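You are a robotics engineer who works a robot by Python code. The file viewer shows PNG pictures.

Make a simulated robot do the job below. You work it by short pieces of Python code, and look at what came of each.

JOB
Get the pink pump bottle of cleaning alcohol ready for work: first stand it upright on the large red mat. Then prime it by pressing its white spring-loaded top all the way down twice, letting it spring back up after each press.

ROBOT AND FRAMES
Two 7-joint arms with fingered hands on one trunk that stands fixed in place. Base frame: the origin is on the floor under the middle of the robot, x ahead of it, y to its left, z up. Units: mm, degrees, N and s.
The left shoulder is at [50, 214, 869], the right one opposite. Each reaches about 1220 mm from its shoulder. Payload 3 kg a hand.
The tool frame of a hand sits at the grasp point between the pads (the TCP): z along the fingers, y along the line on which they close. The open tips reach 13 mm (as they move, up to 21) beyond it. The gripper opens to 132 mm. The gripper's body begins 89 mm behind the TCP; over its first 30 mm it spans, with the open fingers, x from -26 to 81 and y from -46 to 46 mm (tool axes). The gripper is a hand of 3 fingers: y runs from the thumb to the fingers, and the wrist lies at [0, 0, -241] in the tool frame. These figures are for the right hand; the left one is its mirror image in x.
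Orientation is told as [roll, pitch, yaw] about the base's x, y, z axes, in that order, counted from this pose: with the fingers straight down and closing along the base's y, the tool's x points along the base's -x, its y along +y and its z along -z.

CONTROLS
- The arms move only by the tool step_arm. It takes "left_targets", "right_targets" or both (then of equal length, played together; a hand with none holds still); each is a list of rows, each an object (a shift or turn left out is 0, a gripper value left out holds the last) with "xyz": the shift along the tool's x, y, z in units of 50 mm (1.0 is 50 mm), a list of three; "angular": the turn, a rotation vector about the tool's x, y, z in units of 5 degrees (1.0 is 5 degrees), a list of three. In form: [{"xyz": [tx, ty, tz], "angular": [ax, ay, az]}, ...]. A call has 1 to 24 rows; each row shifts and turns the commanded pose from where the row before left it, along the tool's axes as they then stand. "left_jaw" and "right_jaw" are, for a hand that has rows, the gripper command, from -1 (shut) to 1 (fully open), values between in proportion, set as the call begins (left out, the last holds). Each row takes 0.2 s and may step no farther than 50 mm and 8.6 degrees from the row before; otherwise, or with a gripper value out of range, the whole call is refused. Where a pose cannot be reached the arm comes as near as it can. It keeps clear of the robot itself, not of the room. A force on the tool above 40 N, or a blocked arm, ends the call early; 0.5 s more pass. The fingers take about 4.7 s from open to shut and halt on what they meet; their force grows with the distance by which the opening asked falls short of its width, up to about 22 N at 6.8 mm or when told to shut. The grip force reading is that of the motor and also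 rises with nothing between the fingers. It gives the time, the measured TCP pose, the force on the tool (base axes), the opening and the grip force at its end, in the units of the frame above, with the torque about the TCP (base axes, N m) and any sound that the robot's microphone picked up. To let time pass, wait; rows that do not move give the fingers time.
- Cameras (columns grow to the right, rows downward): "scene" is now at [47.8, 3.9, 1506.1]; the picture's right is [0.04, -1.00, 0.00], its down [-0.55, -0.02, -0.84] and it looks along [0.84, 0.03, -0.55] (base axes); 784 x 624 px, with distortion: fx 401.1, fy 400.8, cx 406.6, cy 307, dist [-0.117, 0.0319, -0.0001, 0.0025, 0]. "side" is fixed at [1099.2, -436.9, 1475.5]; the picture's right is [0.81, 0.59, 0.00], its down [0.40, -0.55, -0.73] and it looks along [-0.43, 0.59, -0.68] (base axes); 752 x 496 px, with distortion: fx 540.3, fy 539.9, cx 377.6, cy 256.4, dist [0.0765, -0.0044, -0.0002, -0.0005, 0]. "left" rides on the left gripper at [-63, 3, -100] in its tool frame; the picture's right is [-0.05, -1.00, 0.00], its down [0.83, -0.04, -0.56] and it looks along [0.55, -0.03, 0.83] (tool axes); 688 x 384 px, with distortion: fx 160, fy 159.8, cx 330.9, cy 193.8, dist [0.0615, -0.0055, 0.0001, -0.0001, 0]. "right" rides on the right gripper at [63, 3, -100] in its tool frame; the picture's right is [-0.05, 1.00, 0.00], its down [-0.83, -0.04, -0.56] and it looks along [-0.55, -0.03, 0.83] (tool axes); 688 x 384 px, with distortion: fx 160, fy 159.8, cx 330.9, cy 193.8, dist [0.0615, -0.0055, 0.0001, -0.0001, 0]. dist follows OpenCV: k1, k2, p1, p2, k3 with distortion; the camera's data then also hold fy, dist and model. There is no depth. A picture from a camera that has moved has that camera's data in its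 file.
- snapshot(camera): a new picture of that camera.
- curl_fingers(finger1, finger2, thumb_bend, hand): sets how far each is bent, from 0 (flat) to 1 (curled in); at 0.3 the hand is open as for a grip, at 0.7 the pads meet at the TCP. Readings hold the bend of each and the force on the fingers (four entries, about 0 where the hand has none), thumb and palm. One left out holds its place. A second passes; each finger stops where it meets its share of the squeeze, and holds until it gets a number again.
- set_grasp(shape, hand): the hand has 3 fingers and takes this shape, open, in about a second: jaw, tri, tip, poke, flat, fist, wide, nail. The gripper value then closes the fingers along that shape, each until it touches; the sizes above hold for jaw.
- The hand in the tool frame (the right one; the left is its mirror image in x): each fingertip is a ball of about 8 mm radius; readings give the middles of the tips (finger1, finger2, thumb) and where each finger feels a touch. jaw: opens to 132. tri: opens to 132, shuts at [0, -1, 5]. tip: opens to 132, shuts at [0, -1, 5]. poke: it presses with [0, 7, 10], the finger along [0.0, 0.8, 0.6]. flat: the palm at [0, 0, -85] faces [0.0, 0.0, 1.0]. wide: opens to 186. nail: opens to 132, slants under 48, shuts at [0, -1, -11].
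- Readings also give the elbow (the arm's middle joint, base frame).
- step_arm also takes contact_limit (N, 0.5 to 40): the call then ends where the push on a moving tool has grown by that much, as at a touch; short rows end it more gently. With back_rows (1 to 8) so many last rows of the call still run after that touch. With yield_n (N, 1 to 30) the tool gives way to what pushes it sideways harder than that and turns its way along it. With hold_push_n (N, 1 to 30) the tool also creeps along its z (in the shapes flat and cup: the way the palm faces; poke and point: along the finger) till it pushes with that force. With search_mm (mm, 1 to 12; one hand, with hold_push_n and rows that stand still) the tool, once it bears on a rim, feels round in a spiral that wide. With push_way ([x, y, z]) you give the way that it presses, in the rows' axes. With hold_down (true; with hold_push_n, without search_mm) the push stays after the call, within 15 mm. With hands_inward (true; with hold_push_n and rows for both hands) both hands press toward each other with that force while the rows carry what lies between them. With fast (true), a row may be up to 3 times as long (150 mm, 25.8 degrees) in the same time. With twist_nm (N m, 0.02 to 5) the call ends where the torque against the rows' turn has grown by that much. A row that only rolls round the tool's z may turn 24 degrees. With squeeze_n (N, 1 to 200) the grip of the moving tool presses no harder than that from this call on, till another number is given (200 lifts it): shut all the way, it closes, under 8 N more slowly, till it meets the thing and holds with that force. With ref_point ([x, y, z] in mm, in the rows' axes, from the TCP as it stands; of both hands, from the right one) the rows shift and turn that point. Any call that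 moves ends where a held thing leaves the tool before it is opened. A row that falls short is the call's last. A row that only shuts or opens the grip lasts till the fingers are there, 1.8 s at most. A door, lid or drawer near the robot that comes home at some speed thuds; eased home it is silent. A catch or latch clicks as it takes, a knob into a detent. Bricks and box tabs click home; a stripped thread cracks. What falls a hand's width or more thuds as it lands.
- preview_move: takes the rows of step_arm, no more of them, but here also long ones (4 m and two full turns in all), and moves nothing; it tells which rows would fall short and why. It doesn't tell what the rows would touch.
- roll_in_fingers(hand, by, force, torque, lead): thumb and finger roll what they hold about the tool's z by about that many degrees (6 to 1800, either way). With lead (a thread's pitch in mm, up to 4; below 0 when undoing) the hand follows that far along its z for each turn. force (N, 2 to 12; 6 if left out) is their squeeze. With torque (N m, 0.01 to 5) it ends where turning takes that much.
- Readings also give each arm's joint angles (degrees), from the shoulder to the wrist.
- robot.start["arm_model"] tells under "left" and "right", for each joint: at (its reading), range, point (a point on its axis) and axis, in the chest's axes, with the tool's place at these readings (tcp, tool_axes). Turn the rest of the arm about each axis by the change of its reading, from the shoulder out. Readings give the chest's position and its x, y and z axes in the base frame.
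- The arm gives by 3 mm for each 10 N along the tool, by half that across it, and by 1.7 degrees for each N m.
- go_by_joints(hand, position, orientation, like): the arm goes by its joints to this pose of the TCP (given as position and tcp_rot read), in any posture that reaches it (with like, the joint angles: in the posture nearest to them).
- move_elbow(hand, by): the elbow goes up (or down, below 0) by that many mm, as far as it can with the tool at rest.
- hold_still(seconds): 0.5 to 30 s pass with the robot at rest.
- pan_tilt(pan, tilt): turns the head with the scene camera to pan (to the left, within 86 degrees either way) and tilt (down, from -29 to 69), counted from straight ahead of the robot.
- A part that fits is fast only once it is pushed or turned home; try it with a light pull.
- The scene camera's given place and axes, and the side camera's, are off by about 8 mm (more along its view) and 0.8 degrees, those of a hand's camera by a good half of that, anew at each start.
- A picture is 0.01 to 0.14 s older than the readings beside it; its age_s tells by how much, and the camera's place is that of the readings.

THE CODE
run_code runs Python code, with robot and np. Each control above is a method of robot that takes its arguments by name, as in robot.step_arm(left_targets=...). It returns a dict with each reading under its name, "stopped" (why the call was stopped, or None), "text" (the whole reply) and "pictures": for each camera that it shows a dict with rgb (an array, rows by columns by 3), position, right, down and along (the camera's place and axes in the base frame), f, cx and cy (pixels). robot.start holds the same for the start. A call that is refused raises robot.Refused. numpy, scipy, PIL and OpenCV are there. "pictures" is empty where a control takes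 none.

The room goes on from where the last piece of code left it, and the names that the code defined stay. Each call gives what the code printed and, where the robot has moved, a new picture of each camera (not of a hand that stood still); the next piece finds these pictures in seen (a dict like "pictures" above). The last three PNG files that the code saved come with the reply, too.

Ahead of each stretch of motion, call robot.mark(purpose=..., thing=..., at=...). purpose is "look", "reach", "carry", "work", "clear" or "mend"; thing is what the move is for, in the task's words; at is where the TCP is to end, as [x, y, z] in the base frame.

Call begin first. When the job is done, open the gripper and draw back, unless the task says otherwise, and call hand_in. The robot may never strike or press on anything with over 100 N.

Request:
begin()

```text
The code runs in /workdir/runs/start0.
time: 0.0
left_position: [582.8, 238.2, 1100.8]
left_tcp_rot: [0.0, 0.0, 2.3]
left_contact_force: [0.0, -0.5, 0.8]
left_wrist_torque: [0.03, -0.01, -0.02]
left_width: 131.9
left_grasp_force: 0.0
left_shape: jaw
left_bend: [0.3, 0.3, 0.3]
left_finger forces: [0.1, 0.0, 0.0, 0.0, 0.0, 0.0]
left_fingertips: [[-12.1, 73.6, 4.6], [11.6, 74.6, 4.7], [0.1, -75.0, 4.5]]
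left_joint angles: [2.3, 6.9, 0.3, 17.1, -0.5, 30.3, 89.9]
left_elbow: [339.1, 228.7, 1442.9]
right_position: [605.3, -174.0, 1071.2]
right_tcp_rot: [0.0, 0.0, 2.3]
right_contact_force: [1.1, -0.2, -0.8]
right_wrist_torque: [0.02, -0.02, -0.03]
right_width: 131.7
right_grasp_force: 0.0
right_shape: jaw
right_bend: [0.3, 0.3, 0.3]
right_finger forces: [0.0, 0.1, 0.0, 0.0, 0.1, 0.0]
right_fingertips: [[12.1, 74.4, 4.8], [-12.1, 74.3, 4.7], [-0.4, -74.9, 3.9]]
right_joint angles: [-9.5, 8.1, 3.9, 16.9, -7.1, 29.3, -85.8]
right_elbow: [364.2, -202.4, 1424.4]
chest position: [-0.1, -0.2, 952.9]
chest axes: [[1.0, 0.0, 0.0], [0.0, 1.0, 0.0], [0.0, 0.0, 1.0]]
head pan, tilt: [2.3, 33.1]
at 0 s; pictures: scene, right, left, side
```

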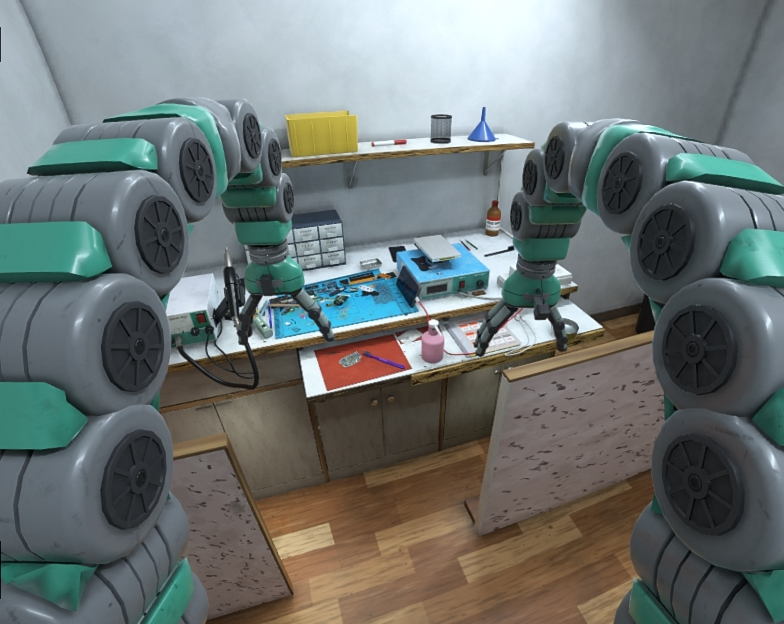

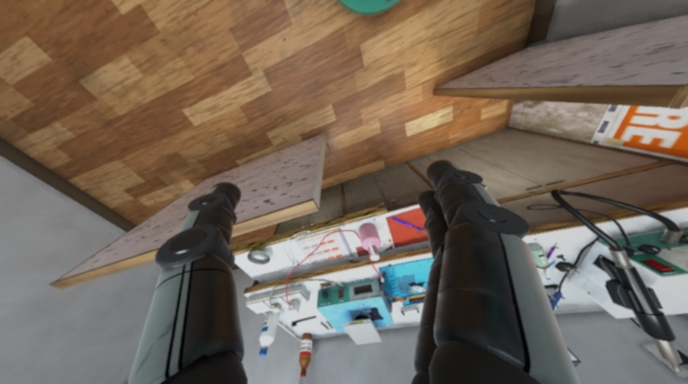

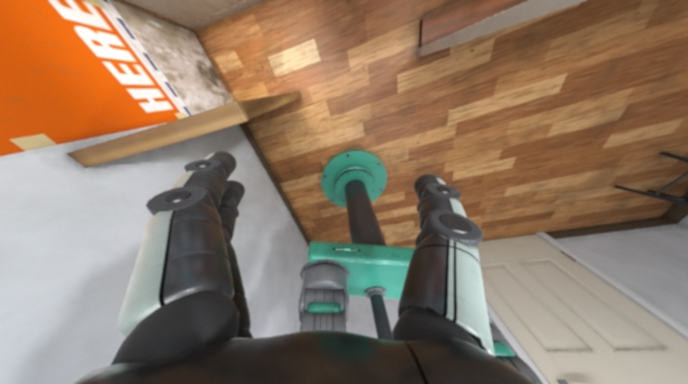

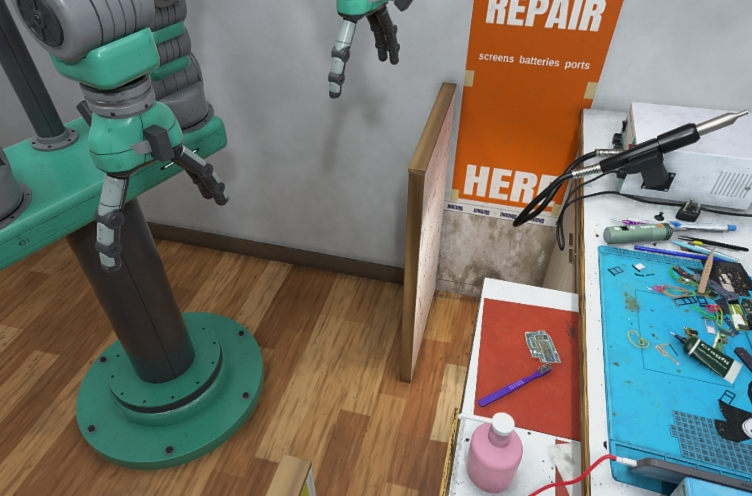

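```python
import numpy as np, cv2
from PIL import Image
print(robot.start.keys())
P0=robot.start['pictures']
for k,v in P0.items():
    print(k,{a:b for a,b in v.items() if a!='rgb'})
print(robot.start['arm_model'])
def crop(p,x0,y0,x1,y1,s,name):
    im=Image.fromarray(np.asarray(p['rgb']).astype(np.uint8)).crop((x0,y0,x1,y1)).resize((int((x1-x0)*s),int((y1-y0)*s)),Image.LANCZOS)
    im.save(name)
crop(P0['scene'],280,260,540,420,5,'a.png')
crop(P0['side'],420,260,680,496,4,'b.png')
crop(P0['right'],280,170,480,330,6,'c.png')
```

```text
dict_keys(['stopped', 'text', 'time', 'left_position', 'left_tcp_rot', 'left_contact_force', 'left_wrist_torque', 'left_width', 'left_grasp_force', 'left_shape', 'left_bend', 'left_finger forces', 'left_fingertips', 'left_joint angles', 'left_elbow', 'right_position', 'right_tcp_rot', 'right_contact_force', 'right_wrist_torque', 'right_width', 'right_grasp_force', 'right_shape', 'right_bend', 'right_finger forces', 'right_fingertips', 'right_joint angles', 'right_elbow', 'chest position', 'chest axes', 'head pan, tilt', 'pictures', 'arm_model'])
scene {'position': array([  47.8,    3.9, 1506.1]), 'right': array([ 0.04  , -0.9992,  0.    ]), 'down': array([-0.5452, -0.0218, -0.838 ]), 'along': array([ 0.8374,  0.0335, -0.5456]), 'f': 401.1, 'cx': 406.6, 'cy': 307.0, 'fy': 400.8, 'dist': array([-1.17e-01,  3.19e-02, -1.00e-04,  2.50e-03,  0.00e+00]), 'model': 'radial', 'age_s': 0.042}
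right {'position': array([ 543.2, -172.7, 1169.8]), 'right': array([ 0.0112,  0.9999, -0.0013]), 'down': array([ 0.8321, -0.0085,  0.5546]), 'along': array([ 0.5545, -0.0073, -0.8322]), 'f': 160.0, 'cx': 330.9, 'cy': 193.8, 'fy': 159.8, 'dist': array([ 0.0615, -0.0055,  0.0001, -0.0001,  0.    ]), 'model': 'radial', 'age_s': 0.049}
left {'position': array([ 646.2,  244.6, 1201.2]), 'right': array([ 9.260e-02, -9.957e-01, -2.000e-04]), 'down': array([-0.8275, -0.0772,  0.5562]), 'along': array([-0.5538, -0.0514, -0.8311]), 'f': 160.0, 'cx': 330.9, 'cy': 193.8, 'fy': 159.8, 'dist': array([ 0.0615, -0.0055,  0.0001, -0.0001,  0.    ]), 'model': 'radial', 'age_s': 0.038}
side {'position': array([1099.2, -436.9, 1475.5]), 'right': array([0.8053, 0.5929, 0.    ]), 'down': array([ 0.4043, -0.5492, -0.7314]), 'along': array([-0.4336,  0.589 , -0.682 ]), 'f': 540.3, 'cx': 377.6, 'cy': 256.4, 'fy': 539.9, 'dist': array([ 0.0765, -0.0044, -0.0002, -0.0005,  0.    ]), 'model': 'radial', 'age_s': 0.034}
{'left': {'at': [2.3, 6.93, 0.25, 17.07, -0.46, 30.31, 89.87], 'range': [[-141.0, 141.0], [-24.0, 37.0], [-36.0, 36.0], [-17.0, 37.0], [-164.0, 164.0], [-39.0, 39.0], [-172.0, 172.0]], 'point': [[50.0, 213.8, -85.0], [77.3, 214.8, 148.8], [131.0, 217.3, 290.4], [338.1, 227.9, 488.1], [413.8, 231.2, 489.3], [583.3, 238.5, 387.9], [583.4, 238.5, 327.9]], 'axis': [[0.0, 0.0, 1.0], [-0.1201, 2.9976, 0.0], [-1.8684, -0.0749, 0.7096], [-0.1726, 3.9961, -0.0327], [-0.9989, -0.0433, -0.0167], [-0.1298, 2.9972, -0.0002], [-0.0003, 0.0, 1.0]], 'slides': [False, False, False, False, False, False, False], 'tcp': [583.4, 238.5, 146.5], 'tool_axes': [[-0.9992, -0.041, -0.0003], [-0.041, 0.9992, -0.0001], [0.0003, 0.0, -1.0]]}, 'right': {'at': [-9.54, 8.12, 3.89, 16.89, -7.09, 29.3, -85.77], 'range':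 [[-141.0, 141.0], [-24.0, 37.0], [-36.0, 36.0], [-17.0, 37.0], [-164.0, 164.0], [-39.0, 39.0], [-172.0, 172.0]], 'point': [[50.0, -213.7, -85.0], [81.5, -208.5, 147.7], [143.9, -203.2, 285.6], [364.5, -201.7, 468.9], [439.7, -193.0, 466.1], [605.7, -173.9, 358.1], [605.7, -173.9, 298.1]], 'axis': [[0.0, 0.0, -1.0], [-0.497, 2.9585, 0.0], [1.7966, 0.3018, -0.8254], [-0.4363, 3.9454, 0.4931], [0.9927, 0.1144, -0.037], [-0.3435, 2.9803, -0.0004], [-0.0003, -0.0002, -1.0]], 'slides': [False, False, False, False, False, False, False], 'tcp': [605.7, -173.9, 116.7], 'tool_axes': [[-0.9992, -0.0409, 0.0003], [-0.0409, 0.9992, -0.0002], [-0.0003, -0.0002, -1.0]]}}
at 0 s; pictures: a.png, b.png, c.png
```

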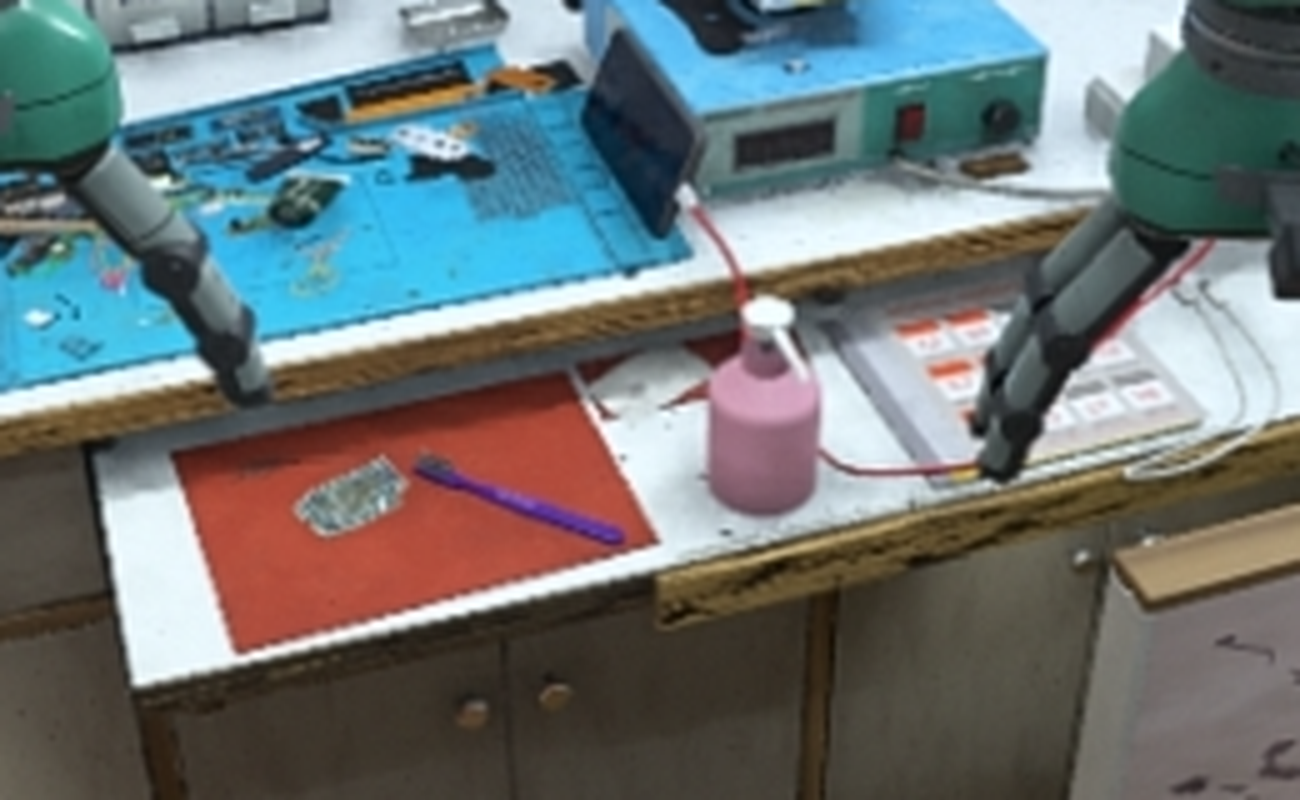

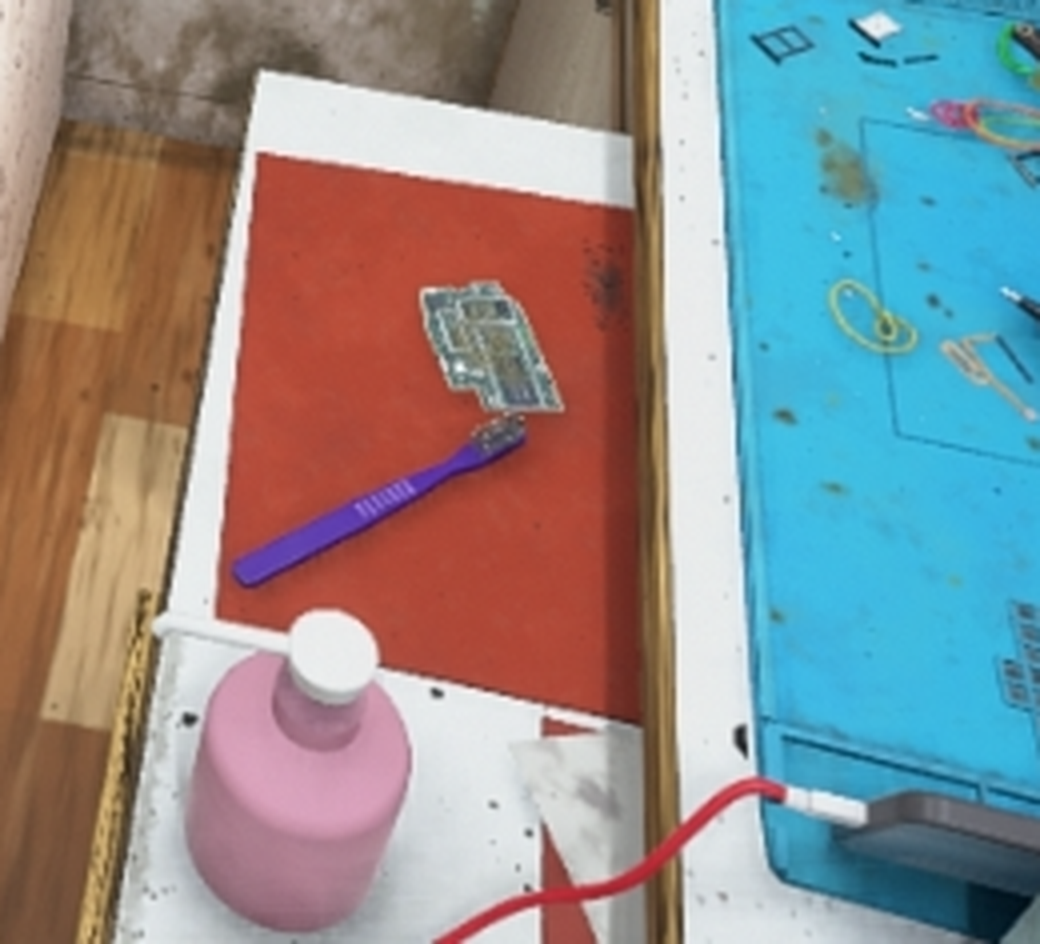

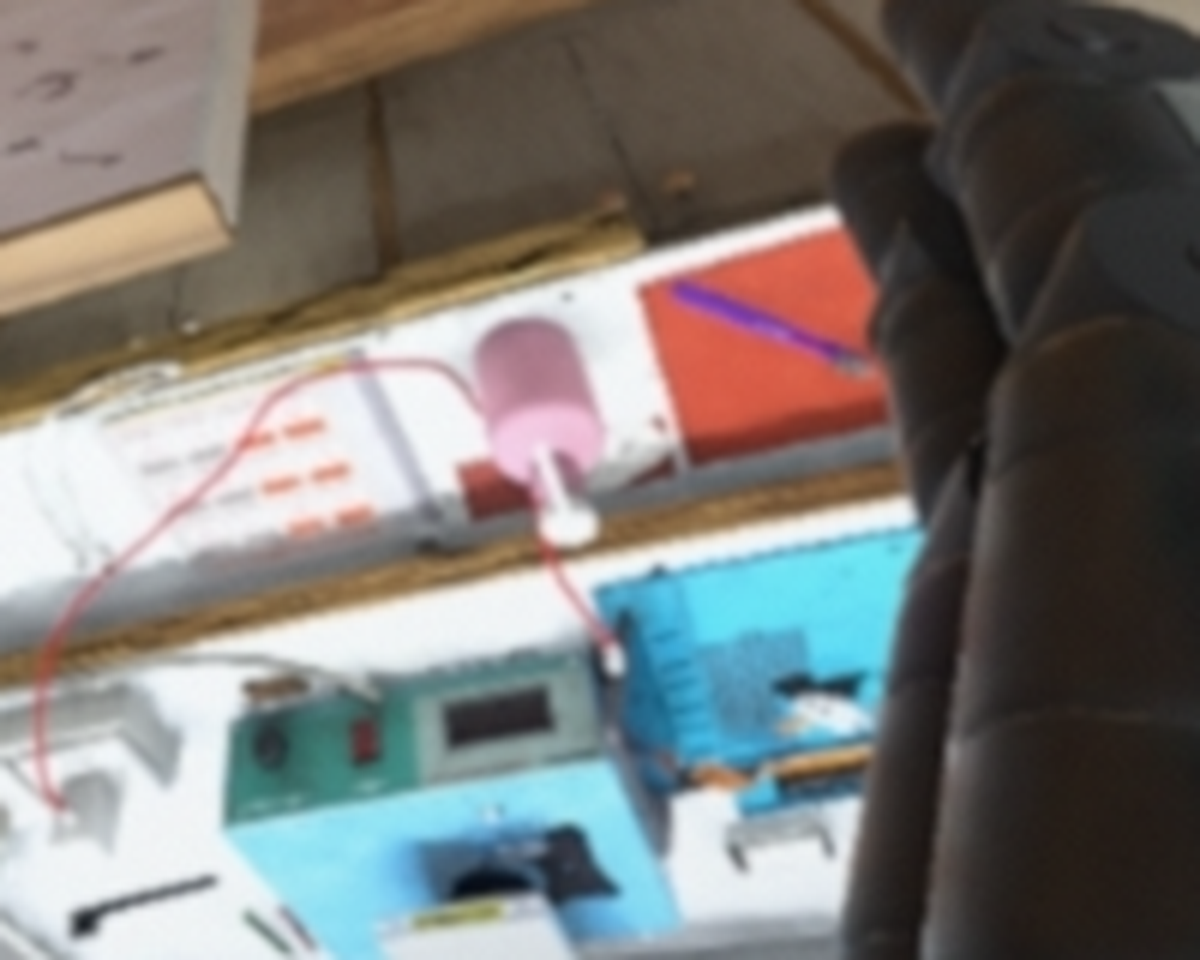

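```python
def ray(p,u,v):
    K=np.array([[p['f'],0,p['cx']],[0,p.get('fy',p['f']),p['cy']],[0,0,1]])
    x=cv2.undistortPointsIter(np.array([[[u,v]]],float),K,np.array(p['dist'],float),None,None,(3,100,1e-9))[0,0]
    d=x[0]*p['right']+x[1]*p['down']+p['along']
    return np.array(p['position'],float),d/np.linalg.norm(d)
def proj(p,X):
    X=np.atleast_2d(np.array(X,float))-p['position']
    c=np.stack([X@p['right'],X@p['down'],X@p['along']],1)
    K=np.array([[p['f'],0,p['cx']],[0,p.get('fy',p['f']),p['cy']],[0,0,1]])
    return cv2.projectPoints(c,np.zeros(3),np.zeros(3),K,np.array(p['dist'],float))[0][:,0]
def tri(obs):
    A=np.zeros((3,3));b=np.zeros(3);rs=[]
    for p,u,v in obs:
        o,d=ray(p,u,v);M=np.eye(3)-np.outer(d,d);A+=M;b+=M@o;rs.append((o,d))
    X=np.linalg.solve(A,b)
    return X.round(1),[round(float(np.linalg.norm(np.cross(X-o,d))),1) for o,d in rs]
def onz(p,u,v,z):
    o,d=ray(p,u,v);return (o+d*(z-o[2])/d[2]).round(1)
sc,sd,rh=P0['scene'],P0['side'],P0['right']
A=lambda u,v:(sc,280+u/5-.5,260+v/5-.5)
B=lambda u,v:(sd,420+u/4-.5,260+v/4-.5)
C=lambda u,v:(rh,280+u/6-.5,170+v/6-.5)
pts={'top':[A(769,312),B(333,650),C(568,525)],
'nozzle':[A(807,380),B(158,628),C(540,447)],
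'matFR':[A(660,543),B(215,622),C(638,287)],
'matFL':[A(238,654),B(258,153)],
'shelfFL':[A(135,690),B(260,71)],
'brushend':[A(622,540),B(240,575),C(676,288)],
'brushhead':[A(430,465),B(498,436),C(850,362)],
'plug':[A(692,205),B(787,797),C(610,645)],
'bluecorner':[A(692,255),B(775,880),C(597,590)],
'pcb':[A(350,497),B(490,347)]}
for k,o in pts.items():
    print(k,tri(o),tri(o[:2]), tri(o[1:]) if len(o)>2 else '')
```

```text
top (array([1010.4,  -37.3,  835. ]), [5.3, 3.6, 7.1]) (array([1009.2,  -36.6,  829. ]), [1.0, 1.0]) (array([1010.7,  -40.3,  840.9]), [4.1, 4.1])
nozzle (array([958.9, -57.7, 824.6]), [5.0, 4.3, 7.6]) (array([957.4, -57.9, 818.9]), [1.2, 1.2]) (array([959.6, -60. , 830.2]), [5.0, 5.0])
matFR (array([950.5,  25.2, 707.7]), [5.7, 4.3, 8.7]) (array([948.5,  24.9, 701.4]), [0.6, 0.6]) (array([951.2,  22.2, 715.3]), [5.4, 5.4])
matFL (array([843.1, 258.7, 702.7]), [0.6, 0.6]) (array([843.1, 258.7, 702.7]), [0.6, 0.6]) 
shelfFL (array([815.9, 312. , 699.2]), [0.2, 0.2]) (array([815.9, 312. , 699.2]), [0.2, 0.2]) 
brushend (array([948.9,  47.6, 710.6]), [5.6, 4.1, 8.5]) (array([947. ,  47.5, 704.4]), [0.6, 0.6]) (array([949.6,  44.3, 718.2]), [5.2, 5.2])
brushhead (array([1005.1,  167. ,  717.4]), [5.9, 4.7, 8.5]) (array([1003.3,  168.6,  710.6]), [1.5, 1.5]) (array([1004.6,  160.3,  726.4]), [4.8, 4.8])
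plug (array([1142.6,    8.6,  825.2]), [6.1, 4.0, 7.8]) (array([1142.7,   10.3,  817.8]), [1.2, 1.2]) (array([1141.7,    4.3,  832.2]), [4.3, 4.3])
bluecorner (array([1151.1,    9.6,  782.2]), [6.6, 5.5, 10.0]) (array([1151.5,    9.9,  773.4]), [1.1, 1.1]) (array([1150.6,    6.2,  789.7]), [6.7, 6.7])
pcb (array([980.2, 216.2, 702.9]), [1.0, 1.0]) (array([980.2, 216.2, 702.9]), [1.0, 1.0])
at 0 s; pictures: none, as the robot has not moved
```

```python
z0=701
for k,o in {'matBL':A(172,452),'matBR':A(568,371),'benchedge1':A(100,415),'benchedge2':A(1000,217)}.items():
    print(k,onz(*o,z0),onz(*o,772))
for k,o in {'pcb1':B(420,290),'pcb2':B(500,281),'pcb3':B(565,410),'pcb4':B(487,412),'pcb5':B(447,385),'edge1':B(655,20),'edge2':B(680,900),'brushtip':B(525,425),'cable1':B(450,938),'cable2':B(600,890)}.items():
    print(k,onz(*o,z0+1),onz(*o,772))
crop(sc,400,300,470,375,14,'a.png')
crop(sd,450,400,550,496,10,'b.png')
print('left partition top',tri([(sc,227,435),(sd,423,170)]))
print('right partition top',tri([(sc,503,370),(sd,310,462),(rh,318.5,209.5)]),tri([(sc,510,378),(sd,284,455),(rh,313,199.5)]))
crop(sc,460,250,680,420,5,'c.png')
```

```text
matBL [1021.4  338.4  701. ] [935.5 308.9 772. ]
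matBR [1118.2   91.9  701. ] [1023.8   84.1  772. ]
benchedge1 [1056.8  394.9  701. ] [967.8 360.4 772. ]
benchedge2 [1322.6 -218.5  701. ] [1210.2 -198.9  772. ]
pcb1 [941.5 227.1 702. ] [955.7 167.  772. ]
pcb2 [968.1 253.5 702. ] [979.9 191.  772. ]
pcb3 [1019.1  203.3  702. ] [1026.3  145.3  772. ]
pcb4 [993.  182.3 702. ] [1002.6  126.3  772. ]
pcb5 [973.4 185.3 702. ] [984.8 129.  772. ]
edge1 [960.6 460.9 702. ] [973.1 379.6 772. ]
edge2 [1132.3   26.5  702. ] [1129.3  -15.4  772. ]
brushtip [1008.6  185.7  702. ] [1016.8  129.4  772. ]
cable1 [1073.4  -35.2  702. ] [1075.8  -71.5  772. ]
cable2 [1108.7   12.8  702. ] [1107.8  -27.9  772. ]
left partition top (array([589.8, 422. , 806.7]), [0.4, 0.4])
right partition top (array([ 834.9, -216.1,  806.6]), [2.1, 5.2, 5.4]) (array([ 801.5, -229.1,  807.1]), [1.5, 5.0, 3.6])
at 0 s; pictures: a.png, b.png, c.png
```

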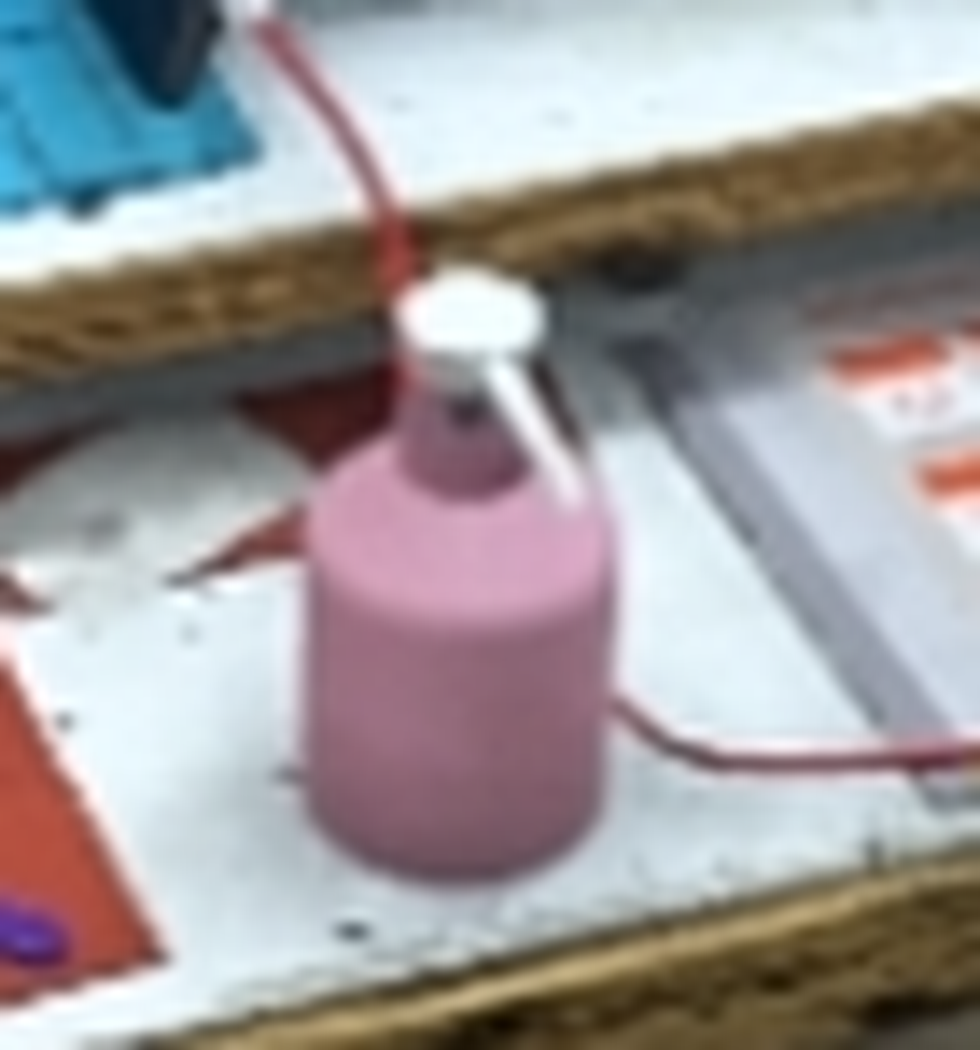

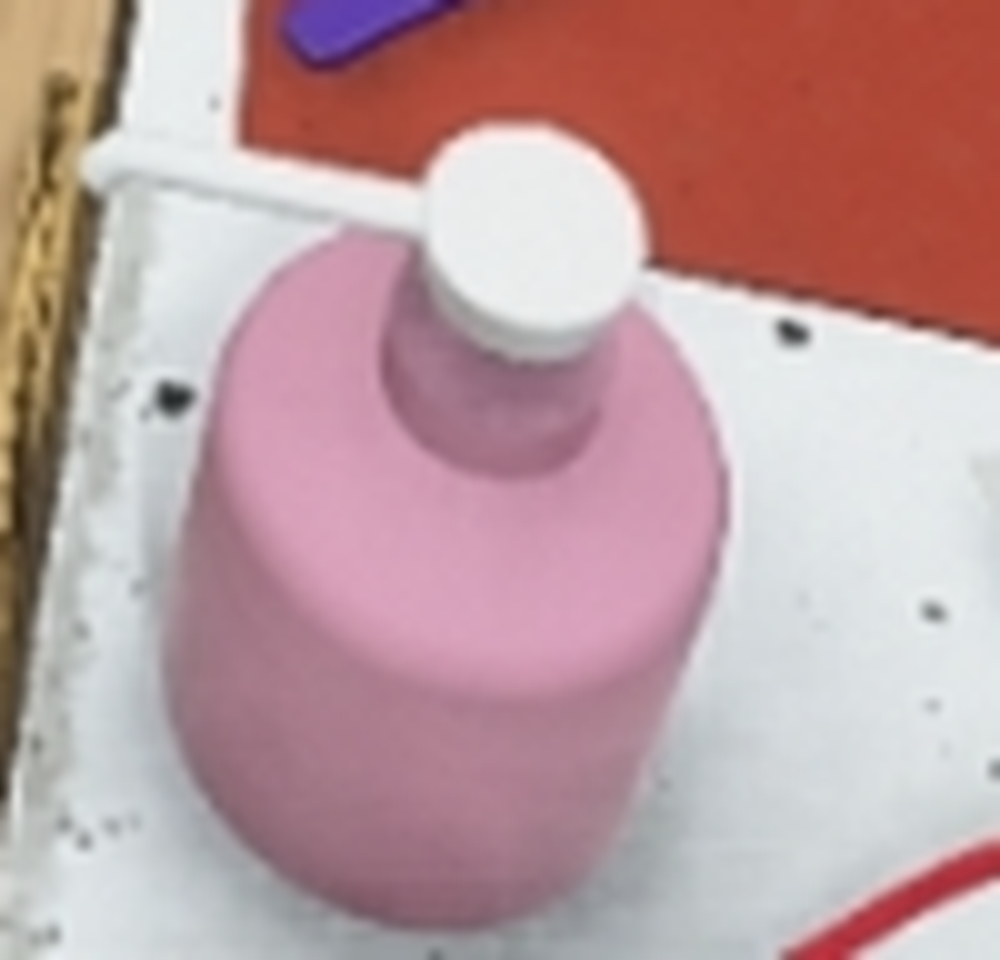

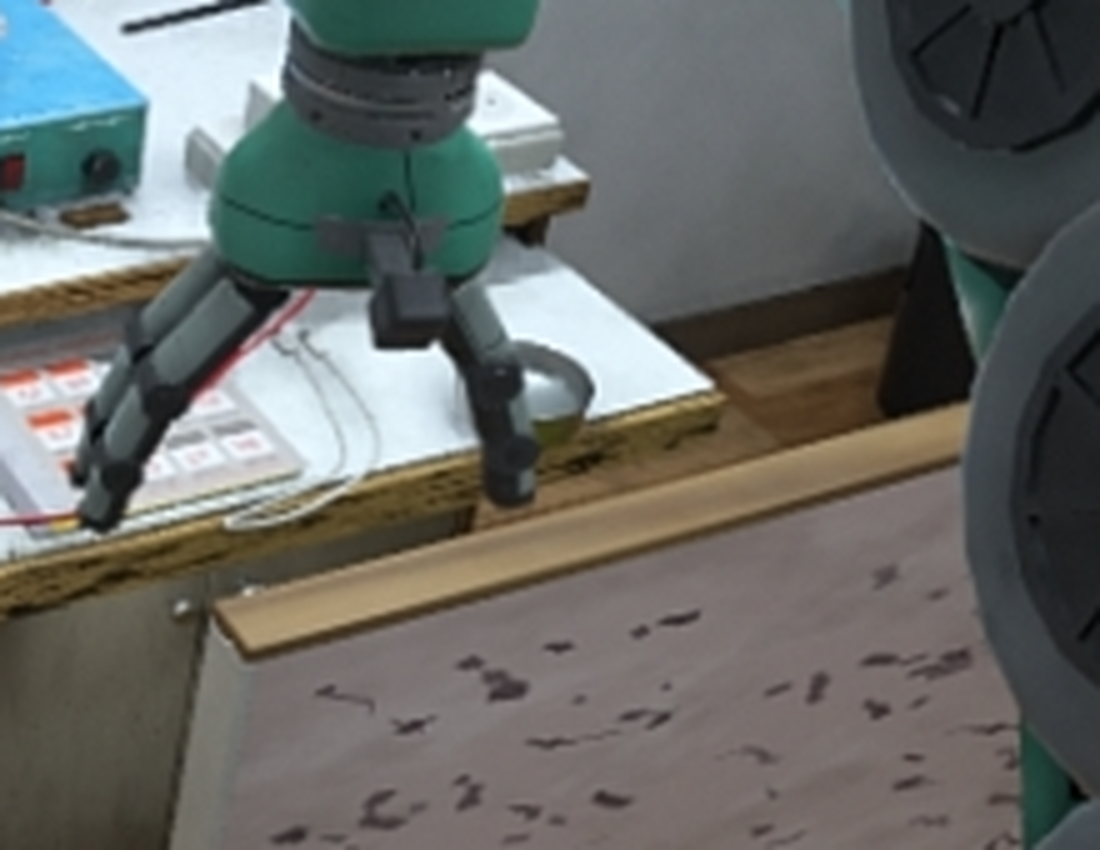

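```python
from scipy.spatial.transform import Rotation as Rot, Slerp
R0=np.diag([-1.,1,-1])
def RM(rpy): return Rot.from_euler('xyz',rpy,degrees=True).as_matrix()@R0
def rows_from(p,R,poses):
    rows=[];p=np.array(p,float)
    for q,Q in poses:
        q=np.array(q,float)
        rows.append({'xyz':(R.T@(q-p)/50).tolist(),'angular':(Rot.from_matrix(R.T@Q).as_rotvec(degrees=True)/5).tolist()})
        p,R=q,Q
    return rows
st=robot.start
def cur(h,s=None):
    s=s or st
    return np.array(s[h+'_position'],float),RM(s[h+'_tcp_rot'])
def overlay(p,box,s,curves,name):
    x0,y0,x1,y1=box
    im=np.array(Image.fromarray(np.asarray(p['rgb']).astype(np.uint8)).crop(box).resize((int((x1-x0)*s),int((y1-y0)*s)),Image.LANCZOS))
    for c in curves:
        uv=(proj(p,c)+.5-[x0,y0])*s
        cv2.polylines(im,[uv.round().astype(np.int32)],False,(0,255,0),1,cv2.LINE_AA)
    Image.fromarray(im).save(name)
def circ(x,y,z,r):
    t=np.linspace(0,2*np.pi,60);return np.stack([x+r*np.cos(t),y+r*np.sin(t),z+0*t],1)
def bottle(x,y,z): return [circ(x,y,z+1,33),circ(x,y,z+75,34),circ(x,y,z+92,14.5),circ(x,y,z+128,14)]
overlay(sc,(400,300,470,375),12,bottle(1009,-37,701),'a.png')
overlay(sd,(450,400,550,496),9,bottle(1009,-37,701),'b.png')
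for h,yaw in (('left',-12),('right',12)):
  for pos in ([1005,-37,760],[935,161,840],[899,238,840]):
    for th in (0,20,35,50,65,80):
        r=robot.preview_move(**{h+'_targets':rows_from(*cur(h),[(pos,RM([0,-th,yaw]))])})
        print(h,pos,th,r['text'][:260].replace('\n',' | '))
```

```text
left [1005, -37, 760] 0 left hand would fall short: row 1 (row 1: joint 6 at its end (1 is at the shoulder); short by 257.0 mm and 7.0 degrees; no clear posture reaches the last pose from here) | left fingertips at the last pose, as now bent (base frame): [[1033.0, 34.0, 755.0], [1010.
left [1005, -37, 760] 20 left hand would fall short: row 1 (row 1: the arm can't take that pose from this posture; short by 130.0 mm and 5.0 degrees; no clear posture reaches the last pose from here; it does with the tool turned by [-6.0, -29.0, 0.0] degrees about the base axes) | left 
left [1005, -37, 760] 35 left hand would fall short: row 1 (row 1: the arm can't take that pose from this posture; short by 18.0 mm and 1.0 degrees; no clear posture reaches the last pose from here; it does with the tool turned by [6.0, -12.0, 6.0] degrees about the base axes) | left fi
left [1005, -37, 760] 50 every row is in reach | left fingertips at the last pose, as now bent (base frame): [[1033.0, 34.0, 766.0], [1017.0, 37.0, 747.0], [993.0, -110.0, 757.0]]
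left [1005, -37, 760] 65 every row is in reach | left fingertips at the last pose, as now bent (base frame): [[1031.0, 34.0, 768.0], [1021.0, 36.0, 747.0], [994.0, -110.0, 758.0]]
left [1005, -37, 760] 80 every row is in reach | left fingertips at the last pose, as now bent (base frame): [[1028.0, 35.0, 771.0], [1024.0, 35.0, 747.0], [994.0, -111.0, 759.0]]
left [935, 161, 840] 0 left hand would fall short: row 1 (row 1: joint 6 at its end (1 is at the shoulder); short by 125.0 mm and 4.0 degrees; no clear posture reaches the last pose from here; it does with the tool turned by [16.0, -25.0, 0.0] degrees about the base axes) | left finge
left [935, 161, 840] 20 every row is in reach | left fingertips at the last pose, as now bent (base frame): [[964.0, 231.0, 839.0], [942.0, 236.0, 831.0], [922.0, 88.0, 836.0]]
left [935, 161, 840] 35 every row is in reach | left fingertips at the last pose, as now bent (base frame): [[963.0, 231.0, 842.0], [944.0, 235.0, 829.0], [922.0, 88.0, 836.0]]
left [935, 161, 840] 50 every row is in reach | left fingertips at the last pose, as now bent (base frame): [[962.0, 232.0, 846.0], [947.0, 235.0, 827.0], [923.0, 88.0, 837.0]]
left [935, 161, 840] 65 every row is in reach | left fingertips at the last pose, as now bent (base frame): [[960.0, 232.0, 848.0], [951.0, 234.0, 827.0], [924.0, 87.0, 838.0]]
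left [935, 161, 840] 80 every row is in reach | left fingertips at the last pose, as now bent (base frame): [[958.0, 233.0, 851.0], [954.0, 233.0, 827.0], [924.0, 87.0, 839.0]]
left [899, 238, 840] 0 left hand would fall short: row 1 (row 1: joint 6 at its end (1 is at the shoulder); short by 73.0 mm and 3.0 degrees; no clear posture reaches the last pose from here; it does with the tool turned by [8.0, -13.0, 0.0] degrees about the base axes) | left fingert
left [899, 238, 840] 20 every row is in reach | left fingertips at the last pose, as now bent (base frame): [[928.0, 308.0, 839.0], [906.0, 313.0, 831.0], [885.0, 165.0, 836.0]]
left [899, 238, 840] 35 every row is in reach | left fingertips at the last pose, as now bent (base frame): [[927.0, 308.0, 842.0], [908.0, 312.0, 829.0], [886.0, 165.0, 836.0]]
left [899, 238, 840] 50 every row is in reach | left fingertips at the last pose, as now bent (base frame): [[926.0, 309.0, 846.0], [911.0, 312.0, 827.0], [887.0, 165.0, 837.0]]
left [899, 238, 840] 65 every row is in reach | left fingertips at the last pose, as now bent (base frame): [[924.0, 309.0, 848.0], [914.0, 311.0, 827.0], [888.0, 164.0, 838.0]]
left [899, 238, 840] 80 every row is in reach | left fingertips at the last pose, as now bent (base frame): [[922.0, 309.0, 851.0], [918.0, 310.0, 827.0], [888.0, 164.0, 839.0]]
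right [1005, -37, 760] 0 right hand would fall short: row 1 (row 1: joint 6 at its end (1 is at the shoulder); short by 226.0 mm and 5.0 degrees; no clear posture reaches the last pose from here) | right fingertips at the last pose, as now bent (base frame): [[978.0, 33.0, 754.0], [1002
right [1005, -37, 760] 20 right hand would fall short: row 1 (row 1: the arm can't take that pose from this posture; short by 107.0 mm and 4.0 degrees; no clear posture reaches the last pose from here; it does with the tool turned by [3.0, -15.0, 0.0] degrees about the base axes) | right
right [1005, -37, 760] 35 every row is in reach | right fingertips at the last pose, as now bent (base frame): [[983.0, 34.0, 748.0], [1002.0, 38.0, 762.0], [1023.0, -110.0, 756.0]]
right [1005, -37, 760] 50 every row is in reach | right fingertips at the last pose, as now bent (base frame): [[986.0, 35.0, 747.0], [1001.0, 38.0, 765.0], [1024.0, -109.0, 757.0]]
right [1005, -37, 760] 65 every row is in reach | right fingertips at the last pose, as now bent (base frame): [[989.0, 36.0, 746.0], [999.0, 38.0, 768.0], [1024.0, -109.0, 757.0]]
right [1005, -37, 760] 80 every row is in reach | right fingertips at the last pose, as now bent (base frame): [[993.0, 36.0, 746.0], [997.0, 37.0, 770.0], [1025.0, -109.0, 758.0]]
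right [935, 161, 840] 0 right hand would fall short: row 1 (row 1: joint 6 at its end (1 is at the shoulder); short by 224.0 mm and 5.0 degrees; no clear posture reaches the last pose from here) | right fingertips at the last pose, as now bent (base frame): [[908.0, 231.0, 834.0], [931
right [935, 161, 840] 20 right hand would fall short: row 1 (row 1: the arm can't take that pose from this posture; short by 103.0 mm and 4.0 degrees; no clear posture reaches the last pose from here; it does with the tool turned by [12.0, -8.0, 4.0] degrees about the base axes) | right
right [935, 161, 840] 35 every row is in reach | right fingertips at the last pose, as now bent (base frame): [[913.0, 232.0, 828.0], [932.0, 236.0, 842.0], [953.0, 88.0, 836.0]]
right [935, 161, 840] 50 every row is in reach | right fingertips at the last pose, as now bent (base frame): [[916.0, 233.0, 827.0], [931.0, 236.0, 845.0], [954.0, 89.0, 837.0]]
right [935, 161, 840] 65 every row is in reach | right fingertips at the last pose, as now bent (base frame): [[919.0, 234.0, 826.0], [929.0, 236.0, 848.0], [954.0, 89.0, 837.0]]
right [935, 161, 840] 80 every row is in reach | right fingertips at the last pose, as now bent (base frame): [[922.0, 234.0, 826.0], [926.0, 235.0, 850.0], [955.0, 89.0, 838.0]]
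right [899, 238, 840] 0 right hand would fall short: row 1 (row 1: joint 6 at its end (1 is at the shoulder); short by 230.0 mm and 4.0 degrees; no clear posture reaches the last pose from here) | right fingertips at the last pose, as now bent (base frame): [[872.0, 308.0, 834.0], [895
right [899, 238, 840] 20 right hand would fall short: row 1 (row 1: the arm can't take that pose from this posture; short by 106.0 mm and 4.0 degrees; no clear posture reaches the last pose from here; it does with the tool turned by [12.0, -8.0, 4.0] degrees about the base axes) | right
right [899, 238, 840] 35 right hand would fall short: row 1 (row 1: the arm would meet the other arm; short by 35.0 mm and 2.0 degrees; no clear posture reaches the last pose from here; it does with the tool turned by [12.0, 3.0, 9.0] degrees about the base axes) | right fingertips at t
right [899, 238, 840] 50 right hand would fall short: row 1 (row 1: the arm would meet the other arm; short by 86.0 mm and 8.0 degrees; another posture of the arm reaches the last pose) | right fingertips at the last pose, as now bent (base frame): [[880.0, 310.0, 827.0], [895.0, 313.0,
right [899, 238, 840] 65 every row is in reach | right fingertips at the last pose, as now bent (base frame): [[883.0, 311.0, 826.0], [893.0, 313.0, 848.0], [918.0, 166.0, 837.0]]
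right [899, 238, 840] 80 every row is in reach | right fingertips at the last pose, as now bent (base frame): [[886.0, 311.0, 826.0], [890.0, 312.0, 850.0], [918.0, 166.0, 838.0]]
at 0 s; pictures: scene, side, a.png, b.png
```

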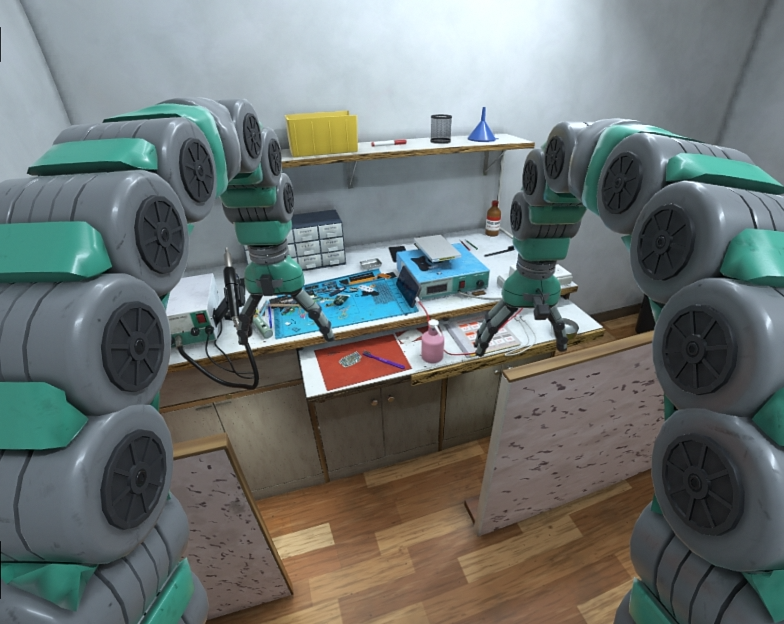

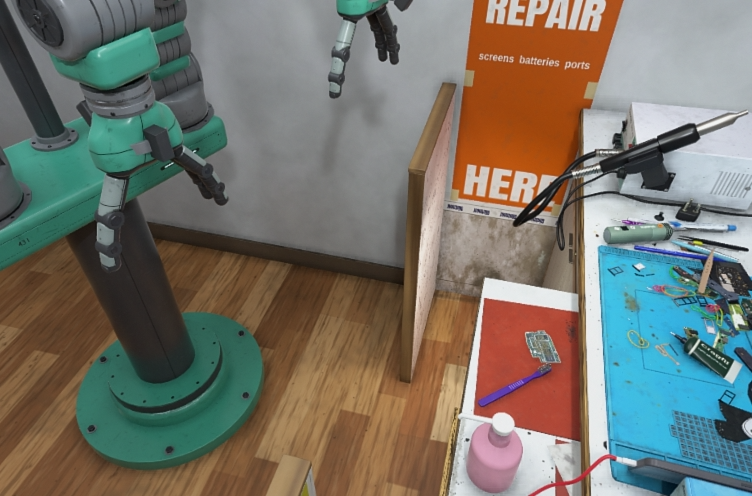

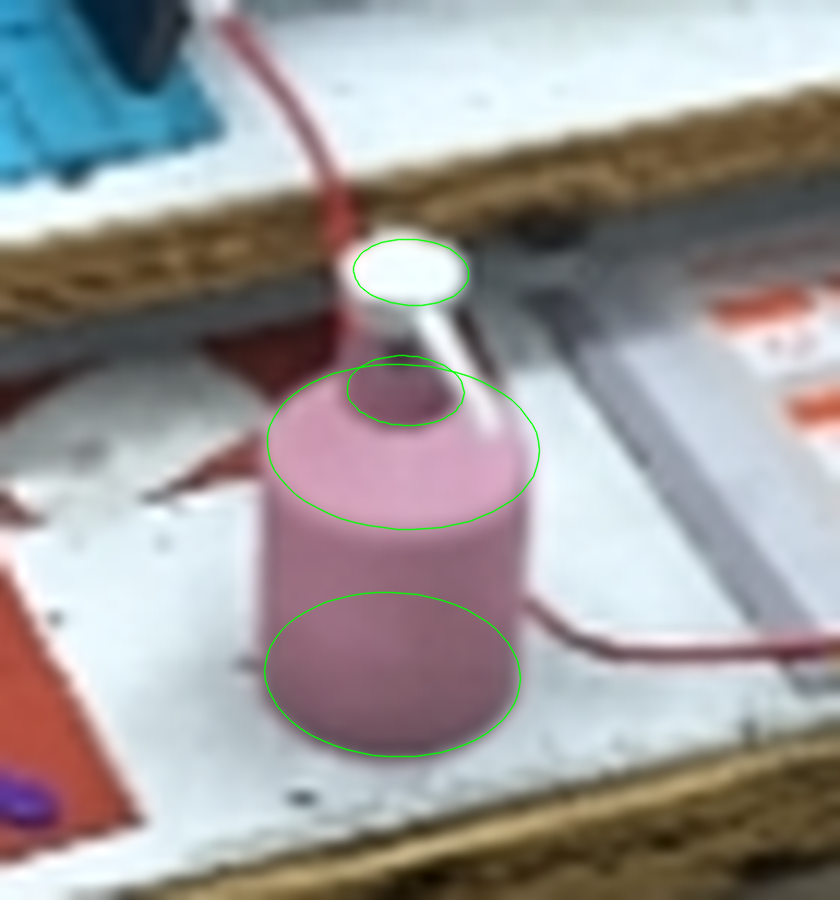

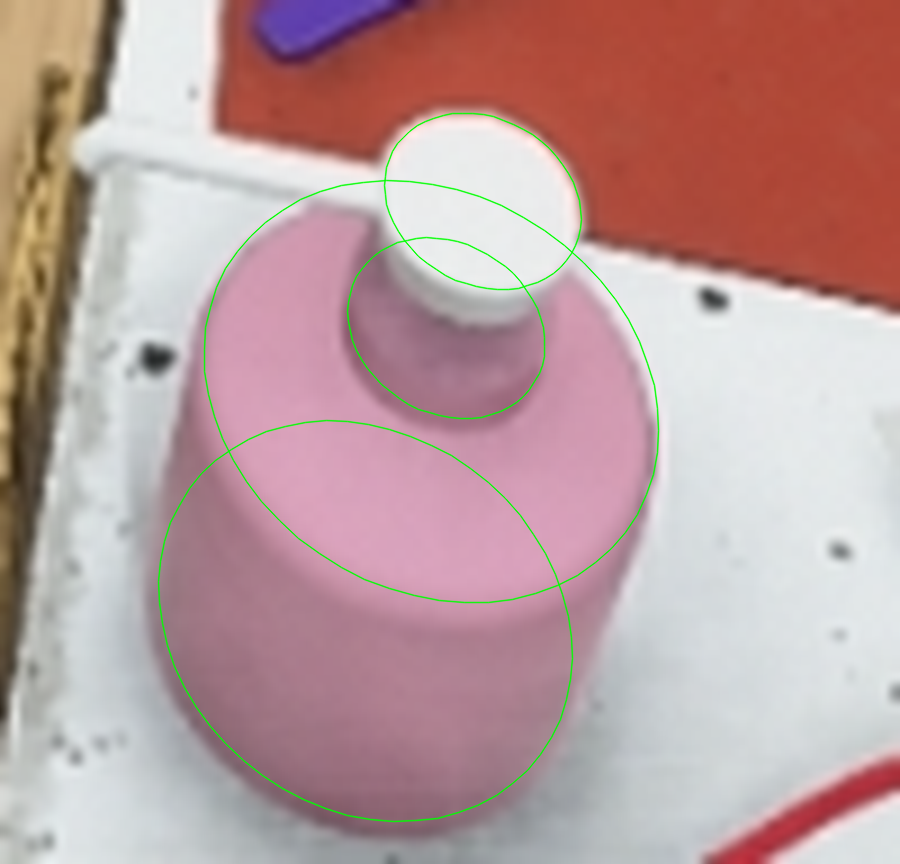

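```python
from math import comb
def ease(t,a=0.25):
    # trapezoid speed profile
    v=1/(1-a)
    return np.where(t<a,v*t*t/(2*a),np.where(t>1-a,1-v*(1-t)**2/(2*a),v*(t-a/2)))
def bez(ctrl,Ra,Rb,n,r0=0.,r1=1.,a=0.25):
    ctrl=np.array(ctrl,float);m=len(ctrl)-1
    t=np.linspace(0,1,400)
    c=sum(comb(m,i)*(t**i*(1-t)**(m-i))[:,None]*ctrl[i] for i in range(m+1))
    s=np.r_[0,np.cumsum(np.linalg.norm(np.diff(c,axis=0),axis=1))];s/=s[-1]
    sl=Slerp([0,1],Rot.from_matrix([Ra,Rb]))
    out=[]
    for e in ease(np.arange(1,n+1)/n,a):
        out.append((np.array([np.interp(e,s,c[:,k]) for k in range(3)]),sl(float(np.clip((e-r0)/(r1-r0),0,1))).as_matrix()))
    return out
def chk(rows):
    print('rows',len(rows),'max mm',round(max(np.linalg.norm(r['xyz'])*50 for r in rows),1),'max deg',round(max(np.linalg.norm(r['angular'])*5 for r in rows),1))
Rg=RM([0,-68,-14])
G=np.array([1009,-37,749.])-4*Rg[:,2]
PG=G-95*Rg[:,2]
p,R=cur('left')
path1=bez([p,PG-130*Rg[:,2],PG],R,Rg,18,0,0.92)
rows=rows_from(p,R,path1);chk(rows)
print(robot.preview_move(left_targets=rows)['text'])
for place in ([935,161],[899,238]):
  for yaw in (0,15,30):
    Rp=RM([0,-68,yaw]);Pp=np.array(place+[750.])-4*Rp[:,2]
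    seq=[path1[5],path1[11],(PG,Rg),(G,Rg),(G+[0,0,50],Rg),(Pp+[0,0,50],Rp),(Pp,Rp),(Pp-70*Rp[:,2],Rp),(place+[870],RM([0,-25,0])),(place+[810],RM([0,-25,0]))]
    print(place,yaw,robot.preview_move(left_targets=rows_from(p,R,seq))['text'])
print('cable',[onz(*A(u,v),705) for u,v in ((822,452),(850,470),(900,473),(970,466))])
```

```text
rows 18 max mm 39.3 max deg 5.6
every row is in reach
left fingertips at the last pose, as now bent (base frame): [[948.0, 55.0, 795.0], [939.0, 58.0, 773.0], [907.0, -88.0, 784.0]]
[935, 161] 0 every row is in reach
left fingertips at the last pose, as now bent (base frame): [[949.0, 236.0, 810.0], [927.0, 235.0, 800.0], [937.0, 87.0, 806.0]]
[935, 161] 15 left hand would fall short: row 9, 10 (row 9: the arm can't take that pose from this posture; short by 54.0 mm and 21.0 degrees; another posture of the arm reaches the last pose)
left fingertips at the last pose, as now bent (base frame): [[949.0, 235.0, 810.0], [927.0, 235.0, 800.0], [938.0, 86.0, 806.0]]
[935, 161] 30 left hand would fall short: row 9, 10 (row 9: joint 5 at its end (1 is at the shoulder); short by 14.0 mm and 6.0 degrees; another posture of the arm reaches the last pose)
left fingertips at the last pose, as now bent (base frame): [[949.0, 235.0, 810.0], [927.0, 235.0, 800.0], [937.0, 86.0, 806.0]]
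[899, 238] 0 every row is in reach
left fingertips at the last pose, as now bent (base frame): [[913.0, 312.0, 810.0], [891.0, 312.0, 800.0], [901.0, 163.0, 806.0]]
[899, 238] 15 every row is in reach
left fingertips at the last pose, as now bent (base frame): [[913.0, 312.0, 810.0], [891.0, 312.0, 800.0], [901.0, 163.0, 806.0]]
[899, 238] 30 left hand would fall short: row 9, 10 (row 9: joint 5 at its end (1 is at the shoulder); short by 5.0 mm and 2.0 degrees; another posture of the arm reaches the last pose)
left fingertips at the last pose, as now bent (base frame): [[913.0, 312.0, 810.0], [891.0, 312.0, 800.0], [901.0, 163.0, 806.0]]
cable [array([1034.5,  -74.1,  705. ]), array([1017.4,  -90.9,  705. ]), array([1015.6, -121.9,  705. ]), array([1023.9, -166.2,  705. ])]
at 0 s; pictures: scene, side
```

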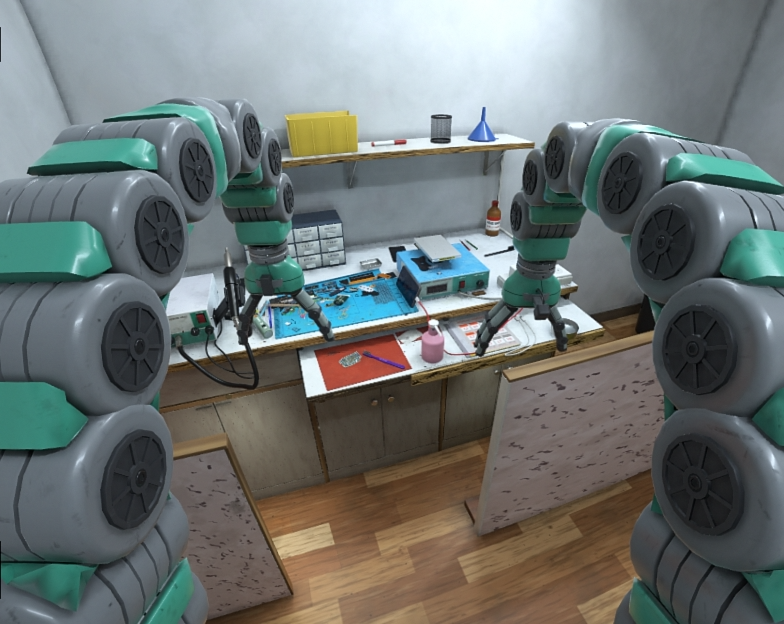

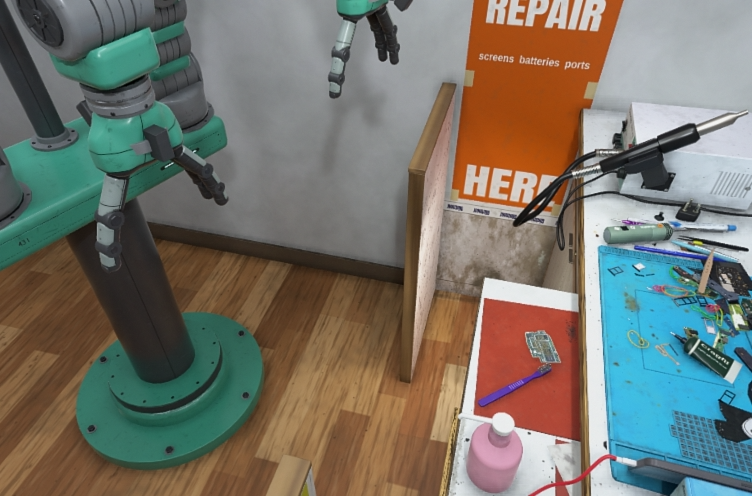

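```python
def Rpl(q,tilt): return RM([0,-tilt,np.degrees(np.arctan2(q[1]-214,q[0]-50))])
def bezt(ctrl,t0,t1,n,r0=0.,r1=1.,a=0.25):
    ps=bez(ctrl,np.eye(3),np.eye(3),n,a=a)
    es=ease(np.arange(1,n+1)/n,a)
    return [(q,Rpl(q,t0+(t1-t0)*float(np.clip((e-r0)/(r1-r0),0,1)))) for (q,_),e in zip(ps,es)]
def show(r):
    print('stopped',r['stopped'],'t',r['time'])
    for k in r:
        if k.startswith('left_') or k=='sound': print('  ',k,r[k])
def go(poses,**kw):
    global st
    rows=rows_from(*cur('left'),poses);chk(rows)
    st=robot.step_arm(left_targets=rows,**kw);show(st);return st
Rg=Rpl([1009,-37],68)
G=np.array([1009,-37,749.])-4*Rg[:,2]
PG=G-95*Rg[:,2]
path1=bezt([p,PG-130*Rg[:,2],PG],0,68,18,0,0.92)
pv=robot.preview_move(left_targets=rows_from(p,R,path1))['text'];print(pv)
if pv.startswith('every row'):
    robot.mark(purpose='reach',thing='pink pump bottle',at=G.round().tolist())
    go(path1,left_jaw=0.67)
    print(PG)
```

```text
every row is in reach
left fingertips at the last pose, as now bent (base frame): [[949.0, 56.0, 795.0], [940.0, 58.0, 772.0], [906.0, -87.0, 784.0]]
rows 18 max mm 39.3 max deg 5.8
stopped None t 4.0
   left_position [921.0, -13.0, 786.9]
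   left_tcp_rot [-0.3, -68.0, -14.3]
   left_contact_force [0.4, -0.3, 0.1]
   left_wrist_torque [0.02, 0.01, 0.02]
   left_width 109.0
   left_grasp_force 0.0
   left_shape jaw
   left_bend [0.36, 0.36, 0.37]
   left_finger forces [0.0, 0.0, 0.1, 0.0, 0.0, 0.0]
   left_fingertips [[-11.6, 62.6, 5.2], [11.7, 62.8, 5.0], [-0.6, -64.4, 4.0]]
   left_joint angles [-17.2, 22.1, 2.8, 21.1, -2.6, -12.9, 89.1]
   left_elbow [527.2, 92.2, 1099.5]
[920.19995994 -13.7582794  786.08605275]
at 4 s; pictures: scene, left, side
```

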